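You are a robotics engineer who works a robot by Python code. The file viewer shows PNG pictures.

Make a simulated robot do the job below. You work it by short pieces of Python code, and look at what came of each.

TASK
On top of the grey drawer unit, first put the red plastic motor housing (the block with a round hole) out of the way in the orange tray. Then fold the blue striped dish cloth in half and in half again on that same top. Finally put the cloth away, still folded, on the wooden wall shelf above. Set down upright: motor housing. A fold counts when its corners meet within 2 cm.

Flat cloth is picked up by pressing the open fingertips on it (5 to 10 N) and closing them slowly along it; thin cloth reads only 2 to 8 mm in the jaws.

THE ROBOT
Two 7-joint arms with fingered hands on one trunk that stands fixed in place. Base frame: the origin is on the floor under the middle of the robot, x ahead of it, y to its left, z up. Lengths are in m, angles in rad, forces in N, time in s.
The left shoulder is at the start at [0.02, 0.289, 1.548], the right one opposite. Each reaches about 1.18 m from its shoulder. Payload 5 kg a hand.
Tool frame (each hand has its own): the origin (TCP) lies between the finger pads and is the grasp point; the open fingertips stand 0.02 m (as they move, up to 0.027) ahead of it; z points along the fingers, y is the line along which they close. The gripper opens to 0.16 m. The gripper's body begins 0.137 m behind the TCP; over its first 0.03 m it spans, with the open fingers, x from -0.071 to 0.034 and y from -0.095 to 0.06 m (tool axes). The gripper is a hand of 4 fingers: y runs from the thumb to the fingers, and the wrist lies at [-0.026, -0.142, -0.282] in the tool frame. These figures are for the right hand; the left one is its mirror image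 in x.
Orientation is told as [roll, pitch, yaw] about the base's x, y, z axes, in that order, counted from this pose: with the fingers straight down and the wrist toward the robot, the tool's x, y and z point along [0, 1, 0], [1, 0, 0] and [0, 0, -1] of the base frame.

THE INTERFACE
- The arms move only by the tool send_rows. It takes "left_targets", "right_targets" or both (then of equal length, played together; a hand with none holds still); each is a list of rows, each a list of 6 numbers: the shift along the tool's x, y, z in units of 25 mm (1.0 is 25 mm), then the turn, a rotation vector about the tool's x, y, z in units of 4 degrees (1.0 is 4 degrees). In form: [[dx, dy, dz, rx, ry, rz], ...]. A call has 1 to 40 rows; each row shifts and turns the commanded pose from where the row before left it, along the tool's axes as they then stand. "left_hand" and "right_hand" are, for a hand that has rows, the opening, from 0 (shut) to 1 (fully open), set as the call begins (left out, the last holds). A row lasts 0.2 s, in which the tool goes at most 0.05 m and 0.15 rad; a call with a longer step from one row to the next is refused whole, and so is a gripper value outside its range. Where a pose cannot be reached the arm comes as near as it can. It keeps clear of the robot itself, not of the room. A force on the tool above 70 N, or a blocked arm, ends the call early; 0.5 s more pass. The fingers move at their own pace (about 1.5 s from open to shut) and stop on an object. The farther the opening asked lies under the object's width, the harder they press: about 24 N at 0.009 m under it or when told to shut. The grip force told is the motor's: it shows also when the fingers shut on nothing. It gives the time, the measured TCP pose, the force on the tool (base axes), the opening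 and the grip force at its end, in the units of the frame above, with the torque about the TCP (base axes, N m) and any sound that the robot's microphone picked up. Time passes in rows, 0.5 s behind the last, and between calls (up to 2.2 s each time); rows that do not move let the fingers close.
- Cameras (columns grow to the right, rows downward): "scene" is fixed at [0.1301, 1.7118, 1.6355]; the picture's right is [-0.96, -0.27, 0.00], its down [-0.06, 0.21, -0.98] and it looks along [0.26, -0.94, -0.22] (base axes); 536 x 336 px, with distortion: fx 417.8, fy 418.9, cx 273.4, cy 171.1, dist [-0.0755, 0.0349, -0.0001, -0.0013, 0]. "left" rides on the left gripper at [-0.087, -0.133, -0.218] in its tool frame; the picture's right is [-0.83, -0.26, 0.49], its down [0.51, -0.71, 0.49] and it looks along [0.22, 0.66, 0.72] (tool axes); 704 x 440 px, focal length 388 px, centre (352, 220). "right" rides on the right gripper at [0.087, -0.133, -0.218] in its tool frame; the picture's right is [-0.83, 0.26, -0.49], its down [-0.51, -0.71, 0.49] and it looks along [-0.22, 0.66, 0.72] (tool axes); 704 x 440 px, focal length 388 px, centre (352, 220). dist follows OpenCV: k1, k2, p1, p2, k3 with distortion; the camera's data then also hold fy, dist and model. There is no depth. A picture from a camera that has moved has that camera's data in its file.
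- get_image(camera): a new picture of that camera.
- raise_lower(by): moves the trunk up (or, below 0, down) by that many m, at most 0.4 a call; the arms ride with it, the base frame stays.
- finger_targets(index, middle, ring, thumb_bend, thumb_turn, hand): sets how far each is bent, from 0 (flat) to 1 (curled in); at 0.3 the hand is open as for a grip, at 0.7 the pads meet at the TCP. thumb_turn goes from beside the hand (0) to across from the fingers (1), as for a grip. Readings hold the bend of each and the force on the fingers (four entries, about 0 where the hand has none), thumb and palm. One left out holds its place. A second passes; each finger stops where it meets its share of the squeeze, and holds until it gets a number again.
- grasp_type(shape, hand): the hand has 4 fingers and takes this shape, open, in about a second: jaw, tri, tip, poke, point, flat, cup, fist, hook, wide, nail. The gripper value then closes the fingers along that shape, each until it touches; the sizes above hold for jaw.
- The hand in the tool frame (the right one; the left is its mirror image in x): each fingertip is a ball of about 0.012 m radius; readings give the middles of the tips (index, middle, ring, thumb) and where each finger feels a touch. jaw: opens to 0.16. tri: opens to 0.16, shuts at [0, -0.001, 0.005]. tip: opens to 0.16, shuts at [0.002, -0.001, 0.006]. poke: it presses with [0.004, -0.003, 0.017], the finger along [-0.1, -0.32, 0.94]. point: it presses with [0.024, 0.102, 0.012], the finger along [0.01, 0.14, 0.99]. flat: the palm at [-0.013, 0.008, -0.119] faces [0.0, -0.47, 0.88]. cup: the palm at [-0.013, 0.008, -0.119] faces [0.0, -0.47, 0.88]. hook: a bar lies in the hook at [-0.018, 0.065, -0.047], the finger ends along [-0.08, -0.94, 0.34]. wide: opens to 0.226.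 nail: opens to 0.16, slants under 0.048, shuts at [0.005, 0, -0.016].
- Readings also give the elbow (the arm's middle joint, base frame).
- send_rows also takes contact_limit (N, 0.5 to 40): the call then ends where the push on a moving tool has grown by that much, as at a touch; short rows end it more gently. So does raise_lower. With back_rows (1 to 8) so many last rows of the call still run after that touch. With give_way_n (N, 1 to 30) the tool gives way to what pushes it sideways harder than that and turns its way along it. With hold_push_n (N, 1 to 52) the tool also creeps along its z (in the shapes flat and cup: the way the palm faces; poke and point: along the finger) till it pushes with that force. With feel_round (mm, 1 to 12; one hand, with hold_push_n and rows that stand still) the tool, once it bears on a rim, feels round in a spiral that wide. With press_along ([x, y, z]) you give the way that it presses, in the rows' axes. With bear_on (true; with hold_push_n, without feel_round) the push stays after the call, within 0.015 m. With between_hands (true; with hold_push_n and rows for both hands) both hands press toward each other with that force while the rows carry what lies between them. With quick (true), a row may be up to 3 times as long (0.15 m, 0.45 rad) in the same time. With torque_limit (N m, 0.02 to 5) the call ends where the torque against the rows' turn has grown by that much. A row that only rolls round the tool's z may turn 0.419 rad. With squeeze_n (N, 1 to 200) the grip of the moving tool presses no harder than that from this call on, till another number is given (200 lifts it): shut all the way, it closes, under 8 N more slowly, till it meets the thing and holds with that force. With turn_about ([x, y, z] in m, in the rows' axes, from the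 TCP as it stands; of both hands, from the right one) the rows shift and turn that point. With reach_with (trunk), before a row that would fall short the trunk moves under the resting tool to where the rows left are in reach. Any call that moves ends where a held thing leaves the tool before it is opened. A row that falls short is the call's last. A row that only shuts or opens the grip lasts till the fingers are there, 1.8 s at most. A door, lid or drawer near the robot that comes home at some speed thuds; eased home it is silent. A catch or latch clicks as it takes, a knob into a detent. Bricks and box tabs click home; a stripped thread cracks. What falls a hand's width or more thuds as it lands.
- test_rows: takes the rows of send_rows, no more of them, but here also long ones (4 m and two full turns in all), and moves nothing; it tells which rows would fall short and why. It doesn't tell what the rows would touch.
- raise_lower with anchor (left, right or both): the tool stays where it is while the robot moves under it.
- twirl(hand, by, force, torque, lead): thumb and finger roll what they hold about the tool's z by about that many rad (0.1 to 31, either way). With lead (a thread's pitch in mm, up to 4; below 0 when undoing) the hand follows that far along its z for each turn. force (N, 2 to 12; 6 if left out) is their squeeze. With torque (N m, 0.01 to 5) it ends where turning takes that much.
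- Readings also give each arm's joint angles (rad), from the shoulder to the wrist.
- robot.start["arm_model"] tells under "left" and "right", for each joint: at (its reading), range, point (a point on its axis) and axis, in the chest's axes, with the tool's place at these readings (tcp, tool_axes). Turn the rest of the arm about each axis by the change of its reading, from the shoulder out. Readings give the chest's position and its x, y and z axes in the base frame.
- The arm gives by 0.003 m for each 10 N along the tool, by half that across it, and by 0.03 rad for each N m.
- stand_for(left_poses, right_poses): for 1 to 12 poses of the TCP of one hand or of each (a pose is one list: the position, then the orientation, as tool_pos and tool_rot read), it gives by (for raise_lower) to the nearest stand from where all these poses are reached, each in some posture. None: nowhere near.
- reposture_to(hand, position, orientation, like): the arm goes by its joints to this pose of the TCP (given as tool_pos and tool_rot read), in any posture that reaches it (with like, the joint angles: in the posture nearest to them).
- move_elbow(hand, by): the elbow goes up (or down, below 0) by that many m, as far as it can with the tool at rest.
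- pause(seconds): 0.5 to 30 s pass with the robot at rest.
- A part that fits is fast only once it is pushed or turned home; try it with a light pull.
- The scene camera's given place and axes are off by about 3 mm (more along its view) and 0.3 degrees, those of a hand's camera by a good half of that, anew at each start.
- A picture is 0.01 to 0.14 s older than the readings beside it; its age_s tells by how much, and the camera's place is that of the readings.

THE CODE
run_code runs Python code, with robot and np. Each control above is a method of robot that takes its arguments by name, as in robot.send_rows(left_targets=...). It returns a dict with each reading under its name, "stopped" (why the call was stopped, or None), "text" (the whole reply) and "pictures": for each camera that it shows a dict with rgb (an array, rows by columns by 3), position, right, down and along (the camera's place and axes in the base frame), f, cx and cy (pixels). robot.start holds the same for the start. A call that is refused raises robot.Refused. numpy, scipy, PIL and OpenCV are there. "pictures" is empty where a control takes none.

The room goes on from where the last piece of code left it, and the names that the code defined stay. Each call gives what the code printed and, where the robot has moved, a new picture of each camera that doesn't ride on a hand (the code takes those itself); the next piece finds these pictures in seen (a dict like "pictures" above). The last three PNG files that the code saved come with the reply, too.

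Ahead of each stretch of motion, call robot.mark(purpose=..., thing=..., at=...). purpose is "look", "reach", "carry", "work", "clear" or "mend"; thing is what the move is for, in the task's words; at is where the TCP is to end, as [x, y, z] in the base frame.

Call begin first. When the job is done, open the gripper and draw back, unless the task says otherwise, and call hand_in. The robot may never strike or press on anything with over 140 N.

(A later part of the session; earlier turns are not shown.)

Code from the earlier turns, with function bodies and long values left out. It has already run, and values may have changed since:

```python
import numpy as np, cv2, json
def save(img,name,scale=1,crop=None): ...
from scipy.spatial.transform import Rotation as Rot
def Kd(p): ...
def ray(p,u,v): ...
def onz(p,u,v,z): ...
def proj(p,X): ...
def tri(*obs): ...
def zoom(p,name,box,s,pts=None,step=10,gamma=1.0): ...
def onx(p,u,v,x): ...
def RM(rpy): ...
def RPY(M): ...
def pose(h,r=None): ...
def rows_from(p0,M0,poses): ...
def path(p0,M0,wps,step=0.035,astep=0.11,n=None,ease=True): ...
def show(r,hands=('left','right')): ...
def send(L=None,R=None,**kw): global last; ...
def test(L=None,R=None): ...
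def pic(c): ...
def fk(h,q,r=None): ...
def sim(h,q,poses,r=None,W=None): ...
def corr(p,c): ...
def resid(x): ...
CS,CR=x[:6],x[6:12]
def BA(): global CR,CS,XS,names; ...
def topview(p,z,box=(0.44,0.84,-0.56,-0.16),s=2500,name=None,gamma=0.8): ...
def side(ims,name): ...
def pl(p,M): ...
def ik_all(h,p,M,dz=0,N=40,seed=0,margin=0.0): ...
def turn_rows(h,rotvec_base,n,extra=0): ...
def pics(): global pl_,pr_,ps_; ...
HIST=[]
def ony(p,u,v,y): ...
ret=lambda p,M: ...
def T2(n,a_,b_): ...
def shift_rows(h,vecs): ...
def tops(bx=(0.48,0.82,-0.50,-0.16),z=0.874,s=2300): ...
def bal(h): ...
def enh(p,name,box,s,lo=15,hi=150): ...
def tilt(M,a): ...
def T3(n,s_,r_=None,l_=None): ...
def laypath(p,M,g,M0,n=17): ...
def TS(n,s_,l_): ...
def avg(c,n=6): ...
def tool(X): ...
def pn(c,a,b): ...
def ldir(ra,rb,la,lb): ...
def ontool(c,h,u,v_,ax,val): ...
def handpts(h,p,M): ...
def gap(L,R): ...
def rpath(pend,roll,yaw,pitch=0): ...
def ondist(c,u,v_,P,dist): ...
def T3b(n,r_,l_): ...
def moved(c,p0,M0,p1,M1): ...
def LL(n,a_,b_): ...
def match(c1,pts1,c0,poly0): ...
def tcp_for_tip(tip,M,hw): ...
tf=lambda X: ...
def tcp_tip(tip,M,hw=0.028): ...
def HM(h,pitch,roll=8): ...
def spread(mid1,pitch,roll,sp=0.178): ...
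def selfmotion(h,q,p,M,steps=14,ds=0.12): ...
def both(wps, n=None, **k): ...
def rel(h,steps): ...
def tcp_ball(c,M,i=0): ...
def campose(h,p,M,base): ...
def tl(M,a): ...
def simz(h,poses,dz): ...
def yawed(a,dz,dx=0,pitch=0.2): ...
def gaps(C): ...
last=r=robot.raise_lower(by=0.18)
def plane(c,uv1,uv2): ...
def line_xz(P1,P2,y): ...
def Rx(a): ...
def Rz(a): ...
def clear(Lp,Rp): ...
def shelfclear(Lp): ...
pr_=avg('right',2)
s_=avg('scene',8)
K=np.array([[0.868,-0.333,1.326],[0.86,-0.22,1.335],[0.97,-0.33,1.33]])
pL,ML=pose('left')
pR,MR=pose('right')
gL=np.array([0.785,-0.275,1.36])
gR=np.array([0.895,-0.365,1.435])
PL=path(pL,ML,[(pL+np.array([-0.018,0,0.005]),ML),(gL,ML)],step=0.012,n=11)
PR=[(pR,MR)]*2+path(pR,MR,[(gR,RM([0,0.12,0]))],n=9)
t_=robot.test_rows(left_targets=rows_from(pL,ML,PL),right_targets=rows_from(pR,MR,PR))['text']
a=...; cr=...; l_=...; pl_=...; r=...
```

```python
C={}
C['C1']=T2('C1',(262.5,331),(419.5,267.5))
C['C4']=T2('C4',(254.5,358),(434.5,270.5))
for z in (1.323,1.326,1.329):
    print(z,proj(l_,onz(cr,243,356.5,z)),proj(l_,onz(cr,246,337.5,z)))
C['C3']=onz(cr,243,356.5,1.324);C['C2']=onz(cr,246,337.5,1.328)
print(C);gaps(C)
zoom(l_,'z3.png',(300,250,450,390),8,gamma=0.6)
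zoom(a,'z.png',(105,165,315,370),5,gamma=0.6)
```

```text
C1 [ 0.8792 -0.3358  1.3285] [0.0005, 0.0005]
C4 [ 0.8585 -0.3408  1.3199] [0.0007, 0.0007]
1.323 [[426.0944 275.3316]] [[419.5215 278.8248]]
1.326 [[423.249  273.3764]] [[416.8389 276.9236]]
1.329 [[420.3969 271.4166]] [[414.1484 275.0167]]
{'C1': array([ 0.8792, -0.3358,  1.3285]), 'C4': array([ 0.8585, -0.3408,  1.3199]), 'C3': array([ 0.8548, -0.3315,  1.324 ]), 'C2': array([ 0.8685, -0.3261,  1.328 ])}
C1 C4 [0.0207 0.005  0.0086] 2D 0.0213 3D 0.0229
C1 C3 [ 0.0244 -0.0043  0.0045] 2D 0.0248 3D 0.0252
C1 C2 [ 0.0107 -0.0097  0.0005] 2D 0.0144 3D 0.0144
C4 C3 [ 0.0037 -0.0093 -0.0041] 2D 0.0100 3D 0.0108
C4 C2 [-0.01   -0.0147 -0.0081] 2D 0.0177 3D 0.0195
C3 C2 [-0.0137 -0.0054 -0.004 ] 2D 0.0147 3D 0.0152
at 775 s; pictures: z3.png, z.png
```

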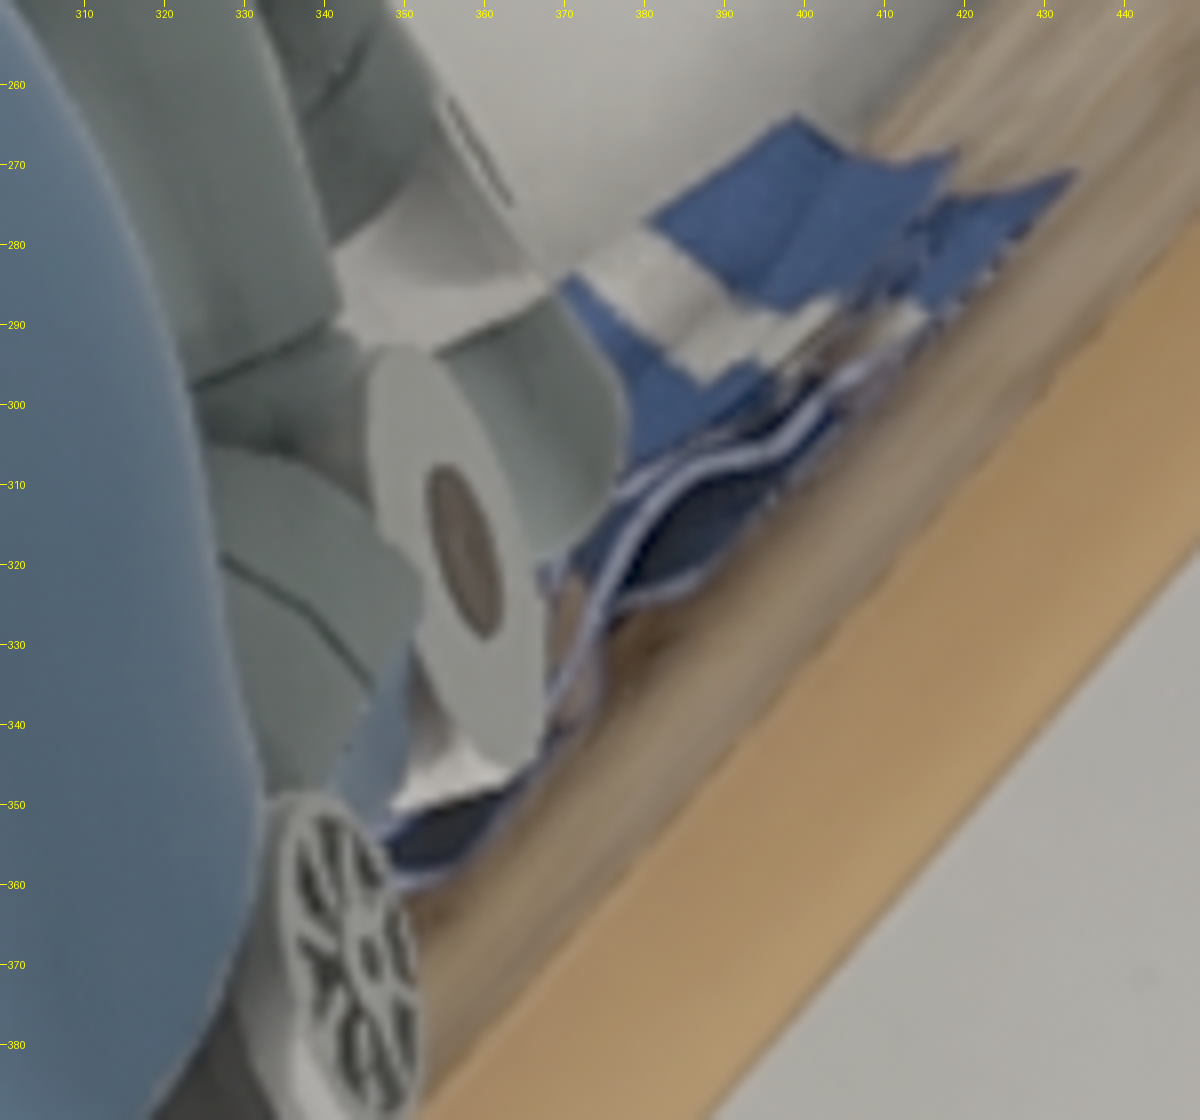

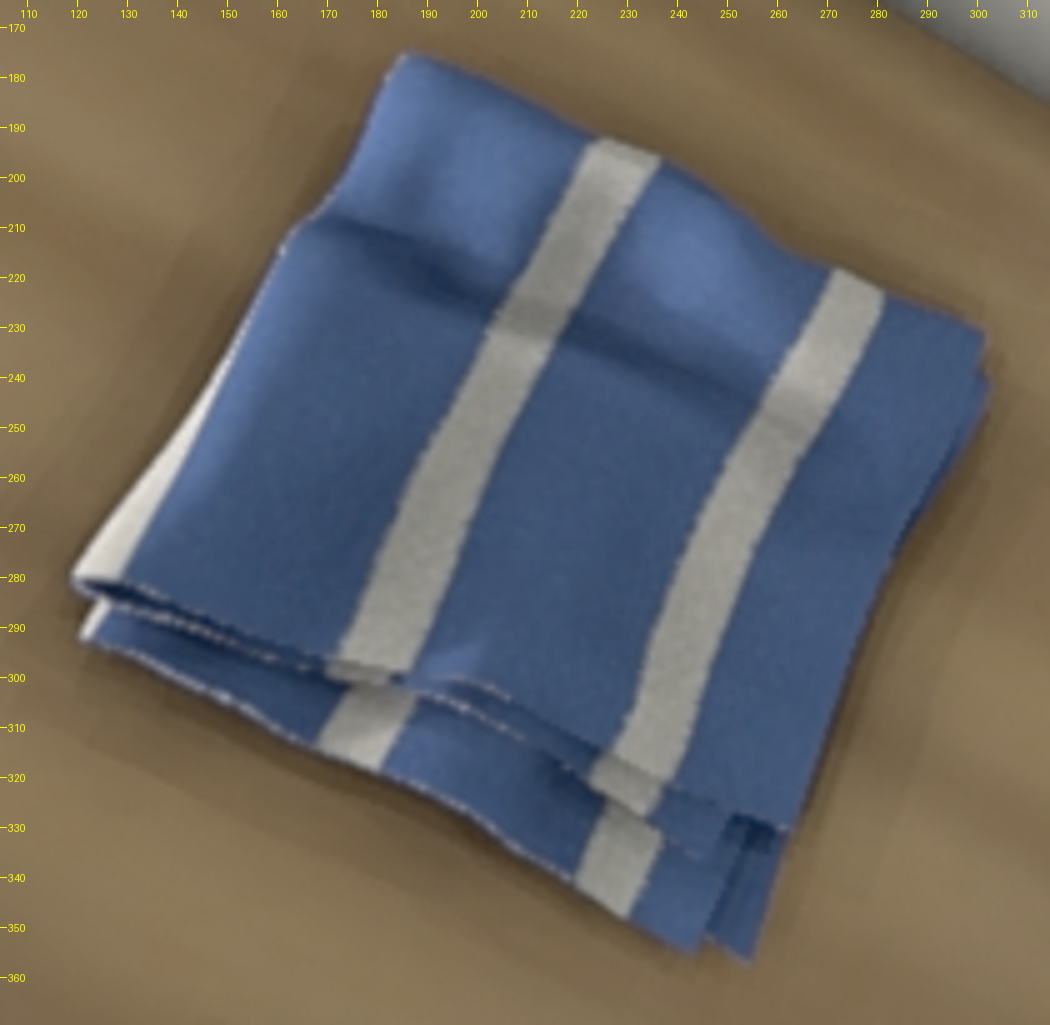

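```python
from scipy.ndimage import map_coordinates, gaussian_filter
HA=[h for h in HIST if abs(h[3]['time_s']-771.8)<0.15][-1]
cA=corr(HA[1],CR*0.5); cB=cr
def white(p): 
    g=p['rgb'].astype(float); return g[...,0]/(g[...,2]+8)
def samp(p,W,X):
    uv=proj(p,X);return map_coordinates(W,[uv[:,1],uv[:,0]],order=1,cval=np.nan)
WA,WB=white(cA),white(cB)
def centre(p,W,x,z,y0,y1):
    ys=np.arange(y0,y1,0.0003);X=np.c_[np.full_like(ys,x),ys,np.full_like(ys,z)]
    w=samp(p,W,X);m=w>0.7
    if m.sum()<8 or m[0] or m[-1]: return np.nan
    return ys[m].mean()
for nm,(y0,y1) in (('s1',(-0.285,-0.24)),('s2',(-0.325,-0.288))):
    for x in np.arange(0.875,0.985,0.008):
        zs=np.arange(1.322,1.365,0.002)
        d=np.array([centre(cA,WA,x,z,y0,y1)-centre(cB,WB,x,z,y0,y1) for z in zs])
        ok=np.isfinite(d)
        if ok.sum()>3:
            k=np.polyfit(d[ok],zs[ok],1);print(nm,round(x,3),'z %.4f y %.4f'%(k[1],centre(cB,WB,x,k[1],y0,y1)))
# silhouette of the bulb from the left camera + right camera
print(T2('bulb right top',(301,231),(399,263.5)))
print(T2('bulb s2 right',(281.5,223),(380,277.5)))
print(T2('bulb s2 left',(271,218),(371,283.5)))
print(T2('s2 end right',(237.5,321.5),(404,287.5)),T2('s2 end left',(226.5,315.5),(396,296)))
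```

```text
s1 0.875 z 1.3348 y -0.2628
s1 0.883 z 1.3337 y -0.2614
s1 0.891 z 1.3330 y -0.2598
s1 0.899 z 1.3328 y -0.2581
s1 0.907 z 1.3336 y -0.2568
s1 0.915 z 1.3340 y -0.2562
s1 0.923 z 1.3353 y -0.2554
s1 0.931 z 1.3198 y -0.2541
s1 0.963 z 1.3540 y -0.2530
s1 0.971 z 1.3594 y nan
s2 0.875 z 1.3288 y -0.3076
s2 0.883 z 1.3318 y -0.3079
s2 0.891 z 1.3311 y -0.3065
s2 0.899 z 1.3296 y -0.3050
s2 0.907 z 1.3293 y -0.3040
s2 0.915 z 1.3302 y -0.3029
s2 0.923 z 1.3183 y -0.3034
s2 0.963 z 1.3656 y nan
bulb right top [ 0.9799 -0.3298  1.3358] [0.0031, 0.0031]
[ 0.9799 -0.3298  1.3358]
bulb s2 right [ 0.9731 -0.3056  1.3423] [0.0001, 0.0001]
[ 0.9731 -0.3056  1.3423]
bulb s2 left [ 0.9702 -0.294   1.3457] [0.0007, 0.0007]
[ 0.9702 -0.294   1.3457]
s2 end right [ 0.8773 -0.3128  1.3273] [0.0009, 0.0009]
s2 end left [ 0.8776 -0.3022  1.3276] [0.0009, 0.0009]
[ 0.8773 -0.3128  1.3273] [ 0.8776 -0.3022  1.3276]
at 775 s; pictures: none, as the robot has not moved
```

```python
D=[]
for h in HIST:
    r_=h[3]
    if r_.get('right_shape')=='jaw' and 'right_fingertips' in r_ and r_['right_finger_force']<0.6 and max(r_['right_finger forces'])<0.35:
        D.append((r_['right_width'],r_['right_bend'],r_['right_fingertips']))
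seenw=set()
for w,b,f in sorted(D,key=lambda x:x[0]):
    k=round(w,3)
    if k in seenw: continue
    seenw.add(k);print(w,b,f)
print(last['right_fingertips'],last['right_bend'])
for nm,uv,z in (('low edge s2',(224.5,344.5),1.324),('2nd s2',(228,324),1.327),('top s2',(232,318.5),1.3285),('low edge mid',(197,327),1.33),('low s1',(174,317),1.327),('top s1',(180,298),1.335),('FL',(119,280),1.34),('FR',(121,292),1.326),('valley s2',(262,250),1.328),('valley s1',(210,231),1.33)):
    print(nm,onz(cr,*uv,z))
```

```text
0.0 [0.69, 0.7, 0.69, 0.7, 1.0] [[0.01, 0.0126, 0.0063], [-0.0204, 0.0082, 0.0066], [-0.0485, 0.0147, 0.0002], [-0.0001, -0.0122, 0.0047]]
0.0256 [0.63, 0.63, 0.63, 0.64, 1.0] [[0.0094, 0.0256, 0.0065], [-0.019, 0.0267, 0.0059], [-0.0479, 0.0266, 0.0015], [0.0001, -0.0282, 0.0048]]
0.028 [0.63, 0.63, 0.63, 0.63, 1.0] [[0.0094, 0.0256, 0.0065], [-0.019, 0.0267, 0.0059], [-0.0479, 0.0266, 0.0015], [-0.0002, -0.0279, 0.004]]
0.0371 [0.61, 0.61, 0.61, 0.61, 1.0] [[0.01, 0.0301, 0.0062], [-0.0182, 0.0295, 0.0059], [-0.049, 0.0314, -0.0002], [-0.0001, -0.0309, 0.0042]]
0.0405 [0.6, 0.6, 0.6, 0.6, 1.0] [[0.0102, 0.0317, 0.0062], [-0.0193, 0.0321, 0.0055], [-0.0482, 0.0332, -0.0004], [-0.0002, -0.034, 0.005]]
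0.0429 [0.59, 0.59, 0.59, 0.6, 1.0] [[0.0095, 0.0342, 0.0059], [-0.0201, 0.0345, 0.0069], [-0.0485, 0.035, 0.0], [-0.0001, -0.0353, 0.0047]]
0.0465 [0.58, 0.58, 0.58, 0.59, 1.0] [[0.0115, 0.0372, 0.006], [-0.0187, 0.0355, 0.0052], [-0.0492, 0.0369, 0.0003], [-0.0004, -0.038, 0.0049]]
0.0483 [0.58, 0.58, 0.58, 0.58, 1.0] [[0.0101, 0.0356, 0.0059], [-0.0187, 0.0366, 0.0062], [-0.0481, 0.0371, 0.0], [0.0001, -0.0378, 0.0053]]
0.0506 [0.58, 0.58, 0.58, 0.57, 1.0] [[0.0095, 0.0377, 0.0057], [-0.0183, 0.0372, 0.0065], [-0.0491, 0.038, 0.0001], [-0.0003, -0.0392, 0.0032]]
0.0547 [0.56, 0.56, 0.56, 0.56, 1.0] [[0.0104, 0.0403, 0.007], [-0.0195, 0.0402, 0.0065], [-0.0491, 0.041, 0.001], [-0.0003, -0.0418, 0.0056]]
0.0555 [0.56, 0.56, 0.56, 0.57, 1.0] [[0.0114, 0.0398, 0.007], [-0.0185, 0.0411, 0.0074], [-0.0481, 0.0414, 0.0004], [-0.0003, -0.0419, 0.0039]]
0.0583 [0.54, 0.54, 0.54, 0.55, 1.0] [[0.0107, 0.0433, 0.0062], [-0.0205, 0.0441, 0.0055], [-0.0477, 0.0438, 0.0013], [-0.0007, -0.0449, 0.0052]]
0.0587 [0.55, 0.55, 0.55, 0.56, 1.0] [[0.0111, 0.0417, 0.0061], [-0.0202, 0.0418, 0.0063], [-0.0491, 0.0433, -0.0003], [-0.0005, -0.0445, 0.0051]]
[[0.01, 0.0301, 0.0062], [-0.0182, 0.0295, 0.0059], [-0.049, 0.0314, -0.0002], [-0.0001, -0.0309, 0.0042]] [0.61, 0.61, 0.61, 0.61, 1.0]
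low edge s2 [ 0.857  -0.3133  1.324 ]
2nd s2 [ 0.8721 -0.3077  1.327 ]
top s2 [ 0.8772 -0.3083  1.3285]
low edge mid [ 0.8588 -0.2869  1.33  ]
low s1 [ 0.8587 -0.2675  1.327 ]
top s1 [ 0.8718 -0.2639  1.335 ]
FL [ 0.8627 -0.2199  1.34  ]
FR [ 0.8587 -0.2239  1.326 ]
valley s2 [ 0.9456 -0.3028  1.328 ]
valley s1 [ 0.9366 -0.2542  1.33  ]
at 775 s; pictures: none, as the robot has not moved
```

```python
TH=np.array([0,-0.0378,0.005]);IX=np.array([0.0103,0.0365,0.0061]);MI=np.array([-0.019,0.0366,0.0062])
MD=RM([0.02,-0.135,0.35])
T0=np.array([0.852,-0.312,1.336]);pD=T0-MD@TH
print(pD,pD+MD@IX,pD+MD@MI,pD+MD@np.array([-0.048,0.037,0]))
c=campose('right',pD,MD,pr_);print(c['position'])
print(np.round(proj(c,np.array([C['C1'],C['C2'],C['C3'],C['C4'],[0.8718,-0.2639,1.335],[0.8587,-0.2675,1.327],[0.8772,-0.3083,1.3285],T0]))))
pL,ML=pose('left');pR,MR=pose('right')
gL=np.array([0.655,-0.235,1.37])
cl=campose('left',gL,ML,pl_);print(cl['position'],np.round(proj(cl,K)))
hov=pD+np.array([0,0,0.012])
PL=path(pL,ML,[(gL,ML)],n=8);PL+=[PL[-1]]*4
PR=[(pR,MR)]*2+path(pR,MR,[(hov+np.array([0,-0.005,0.025]),MD),(hov,MD)],n=10)
print([clear(a_,b_) for a_,b_ in zip(PL,PR)])
t_=robot.test_rows(left_targets=rows_from(pL,ML,PL),right_targets=rows_from(pR,MR,PR))['text'];print(t_)
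print(sim('right',last['right_joint angles'],PR)[-1],sim('left',last['left_joint angles'],PL)[-1])
```

```text
[ 0.8866 -0.2995  1.346 ] [ 0.9177 -0.277   1.3451] [ 0.928  -0.3045  1.3444] [ 0.9376 -0.3319  1.3501]
[ 0.7066 -0.2776  1.5464]
[[373. 358.]
 [355. 360.]
 [349. 383.]
 [358. 390.]
 [296. 287.]
 [283. 308.]
 [343. 332.]
 [333. 357.]]
[ 0.3874 -0.2564  1.3882] [[433. 250.]
 [367. 315.]
 [416. 252.]]
[0.099, 0.111, 0.125, 0.135, 0.144, 0.154, 0.146, 0.134, 0.118, 0.103, 0.093, 0.087]
every row is in reach
left fingertips at the last pose, as now bent (base frame): [[0.658, -0.239, 1.366], [0.599, -0.215, 1.417], [0.593, -0.186, 1.431], [0.599, -0.239, 1.404]]
right fingertips at the last pose, as now bent (base frame): [[0.912, -0.279, 1.356], [0.922, -0.306, 1.355], [0.932, -0.335, 1.361], [0.858, -0.309, 1.349]]
(array([ 2.1781,  0.3905,  0.2952,  1.3637, -0.0186, -0.1798, -0.638 ]), array([ 0.3868, -0.4527,  1.8423])) (array([ 1.7208, -0.1624,  1.0346,  1.8334,  0.1354,  1.6347, -1.2877]), array([0.4591, 0.1848, 1.6796]))
at 775 s; pictures: scene
```

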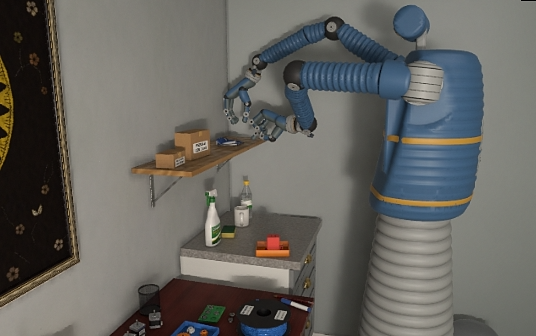

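```python
robot.mark(purpose='mend',thing='dish cloth',at=[float(x) for x in pD])
r=send(L=PL,R=PR,right_hand=0.30)
def rtips(r=None):
    r=r or last;p,M=pose('right',r);return np.round([p+M@np.array(f) for f in r['right_fingertips']],4)
print(rtips(),r['right_bend'])
pics()
a=avg('right',4);l_=avg('left',4);cr=corr(a,CR*0.5);pl_=l_
zoom(a,'z.png',(240,230,420,410),7,gamma=0.6)
u,v=proj(l_,K[0])[0];zoom(l_,'z3.png',(int(u)-80,int(v)-60,int(u)+30,int(v)+70),9,gamma=0.6)
```

```text
t 778.0 stopped: None
left pos [0.6547, -0.2325, 1.3718] rot [0.441, -0.797, -0.607] F [-0.3, 0.8, -1.1] T [-0.01, 0.01, 0.02] w 0.0001 grip 0.0 ff [0.1, 0.1, 0.0, 0.0, 0.0, 0.0] elbow [0.4532, 0.1873, 1.6851]
right pos [0.8865, -0.2964, 1.359] rot [0.019, -0.132, 0.347] F [0.0, 0.3, -0.2] T [0.04, -0.02, -0.02] w 0.0495 grip 0.0 ff [0.0, 0.1, 0.0, 0.0, 0.1, 0.0] elbow [0.3745, -0.4502, 1.8531]
  > left joints allow a turn about the tool's z of: [1.745, -0.873]
  > right joints allow a turn about the tool's z of: [0.873, -1.047]
  > stops so far: 1
[[ 0.9185 -0.2743  1.3583]
 [ 0.9274 -0.3018  1.3576]
 [ 0.938  -0.3305  1.3621]
 [ 0.8515 -0.3084  1.351 ]] [0.58, 0.58, 0.58, 0.57, 1.0]
at 778 s; pictures: scene, r.png, z.png, z3.png
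```

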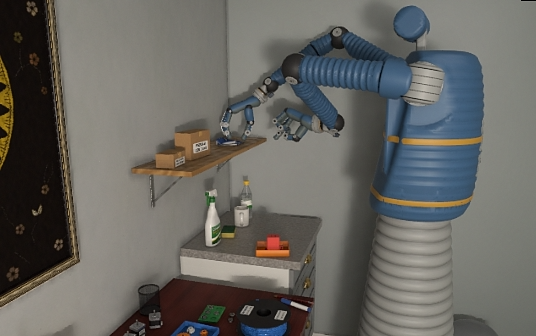

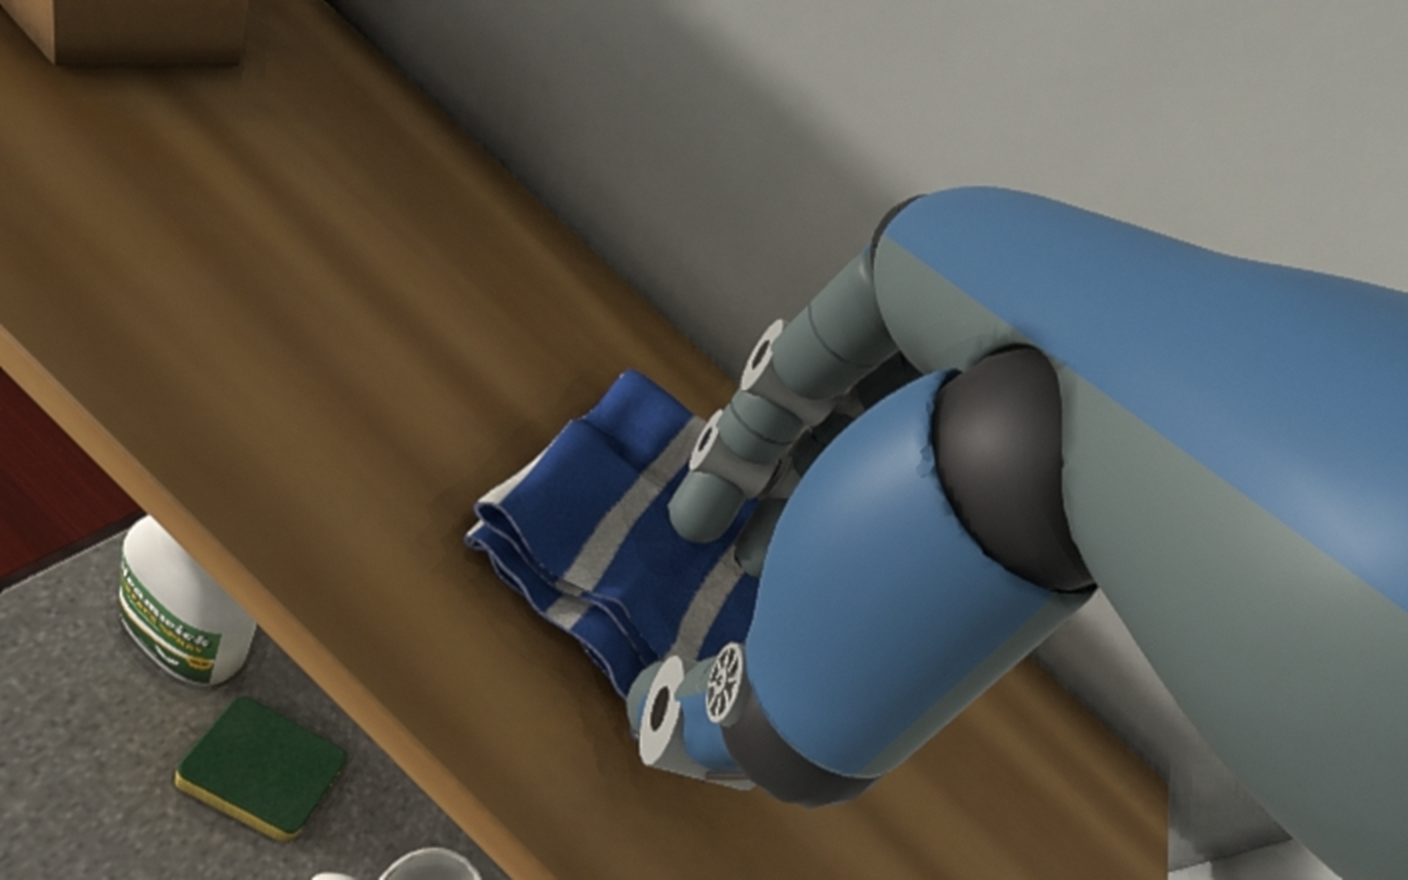

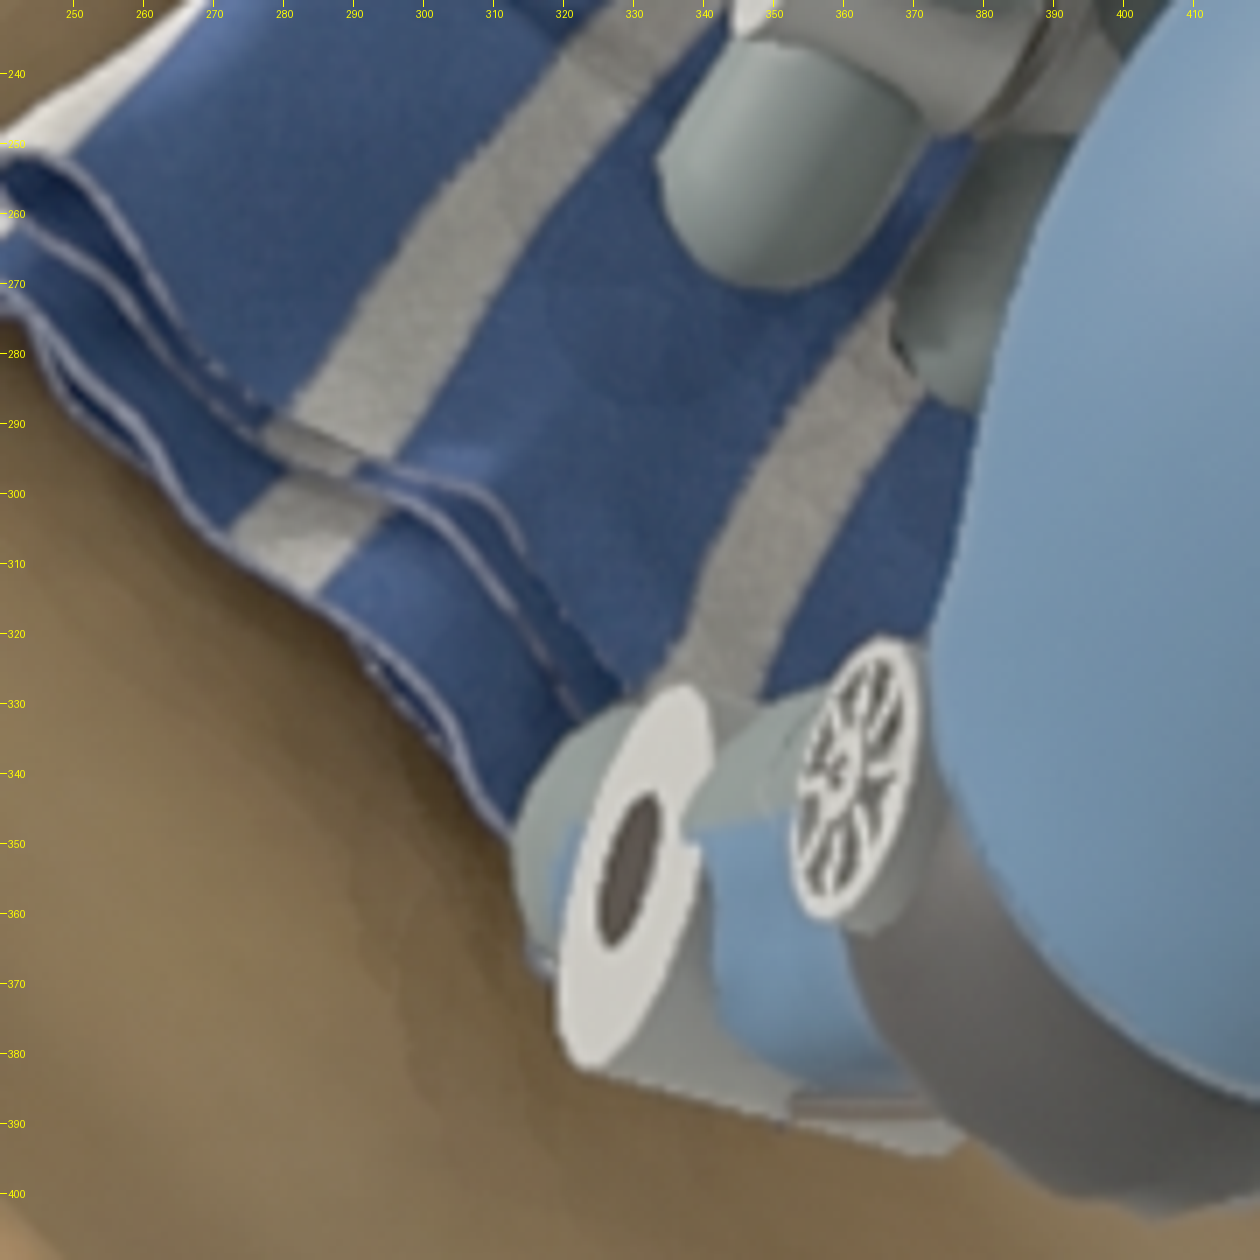

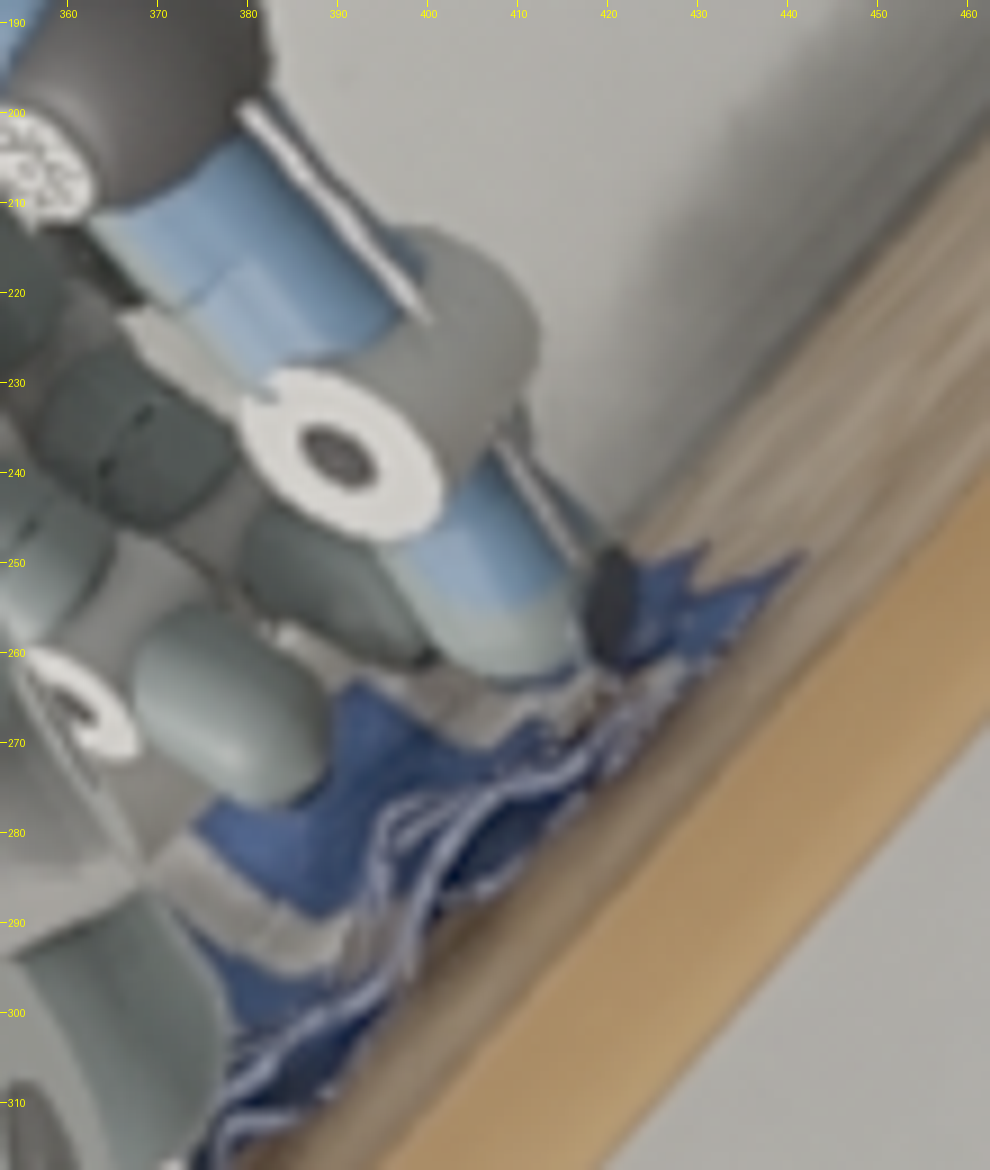

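```python
p,M=pose('right')
d=np.array([0.0003,-0.003,-0.014])
PR=[(p+d*s,M) for s in (0.25,0.5,0.7,0.85,0.95,1.0)]
r=send(R=PR,contact_limit=3)
print(rtips(),r['right_bend'],r.get('right_touch'))
def look2():
    global a,l_,cr,pl_
    pics()
    a=avg('right',4);l_=avg('left',4);cr=corr(a,CR*0.5);pl_=l_
    zoom(a,'z.png',(220,170,400,390),6,gamma=0.6)
    u,v=proj(l_,K[0])[0];zoom(l_,'z3.png',(int(u)-80,int(v)-40,int(u)+30,int(v)+70),9,gamma=0.6)
look2()
```

```text
t 779.8 stopped: stopped in row 6 (right hand): the force on the tool changed by as much as was asked; the commanded pose now lies on the row's line, as far along as the tool got
right pos [0.8868, -0.3023, 1.3472] rot [0.021, -0.13, 0.345] F [-0.2, -0.2, 2.7] T [0.03, 0.09, -0.06] w 0.0472 grip 0.1 ff [0.0, 0.0, 0.0, 0.0, 2.6, 0.0] elbow [0.3789, -0.4518, 1.8452]
  > right joints allow a turn about the tool's z of: [0.873, -1.047]
  > stops so far: 1
  > stopped in row 6 (right hand): the force on the tool changed by as much as was asked; the commanded pose now lies on the row's line, as far along as the tool got
[[ 0.9188 -0.2802  1.3465]
 [ 0.9277 -0.3078  1.3457]
 [ 0.9382 -0.3365  1.3502]
 [ 0.8522 -0.3143  1.337 ]] [0.58, 0.58, 0.58, 0.59, 1.0] [None, None, None, [0.0069, -0.0428, 0.0213]]
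at 780 s; pictures: scene, r.png, z.png, z3.png
```

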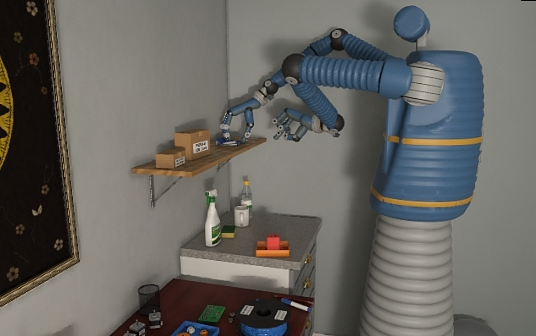

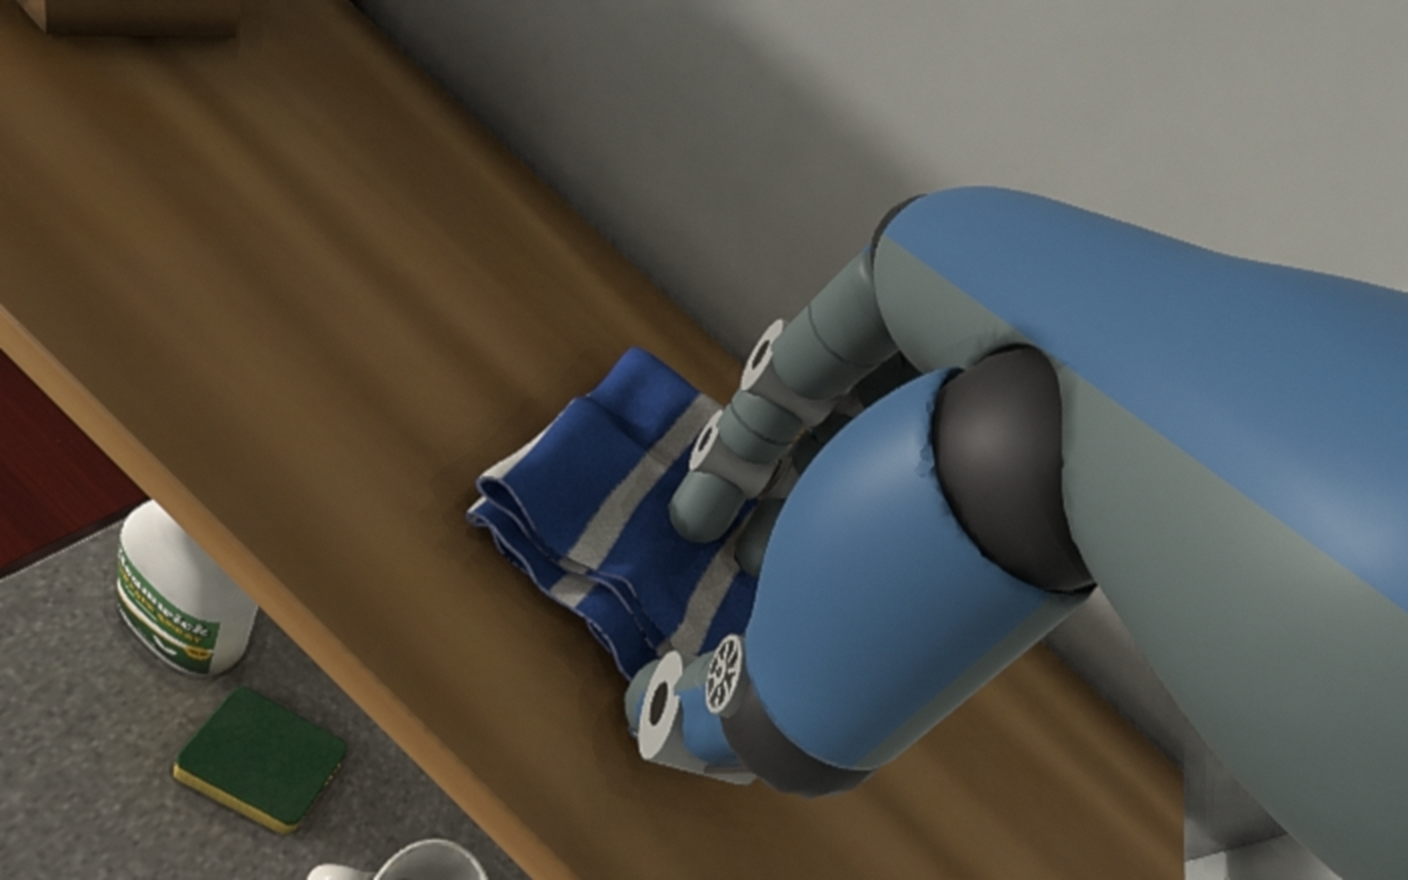

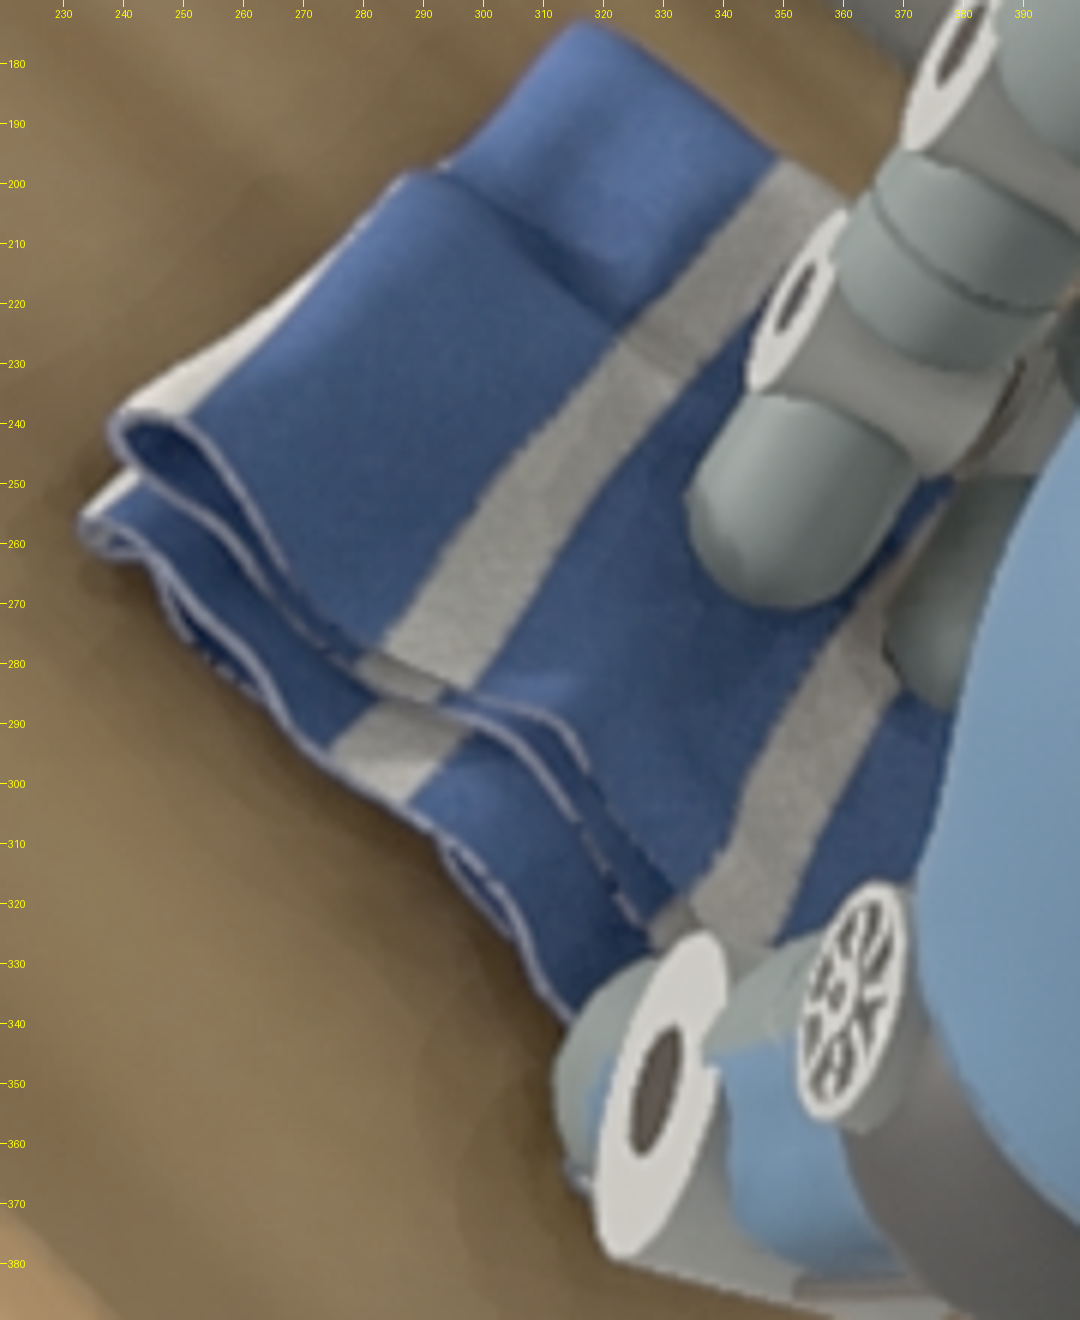

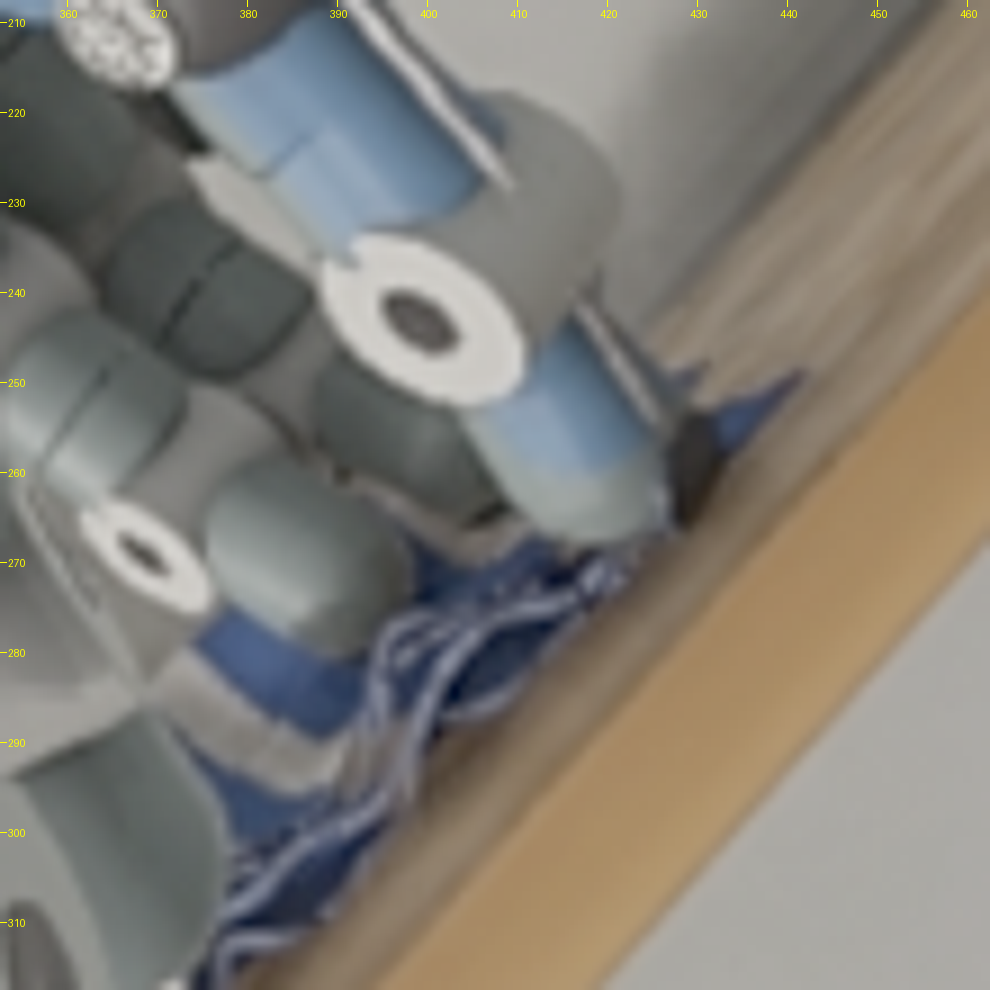

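```python
def tilt(a_,n=3,lift=0.0):
    p,M=pose('right');c=p+M@np.array([0.003,-0.040,0.019])
    ax=M[:,0].copy();ax[2]=0;ax/=np.linalg.norm(ax)
    P=[]
    for s in np.linspace(0,1,n+1)[1:]:
        Q=Rot.from_rotvec(ax*a_*s).as_matrix();P.append((c+Q@(p-c)+np.array([0,0,lift*s]),Q@M))
    return P
P=tilt(0.04,lift=0.0003);print(P[-1][0]+P[-1][1]@IX,P[-1][0]+P[-1][1]@MI)
r=send(R=P+[P[-1]])
print(rtips(),r['right_bend'],r.get('right_touch'))
look2()
```

```text
[ 0.9189 -0.2797  1.3434] [ 0.9289 -0.3072  1.3427]
t 781.2 stopped: None
right pos [0.8857, -0.301, 1.3444] rot [0.021, -0.091, 0.345] F [-0.8, -1.0, 0.0] T [0.02, 0.0, -0.01] w 0.0482 grip 5.2 ff [0.1, 0.0, 0.0, 0.0, 0.0, 0.0] elbow [0.3837, -0.4369, 1.8472]
  > right joints allow a turn about the tool's z of: [0.873, -1.047]
  > stops so far: 1
[[ 0.9177 -0.279   1.3422]
 [ 0.9265 -0.3065  1.3415]
 [ 0.9334 -0.3361  1.3464]
 [ 0.8522 -0.3129  1.3368]] [0.58, 0.58, 0.6, 0.58, 1.0] None
at 781 s; pictures: scene, r.png, z.png, z3.png
```

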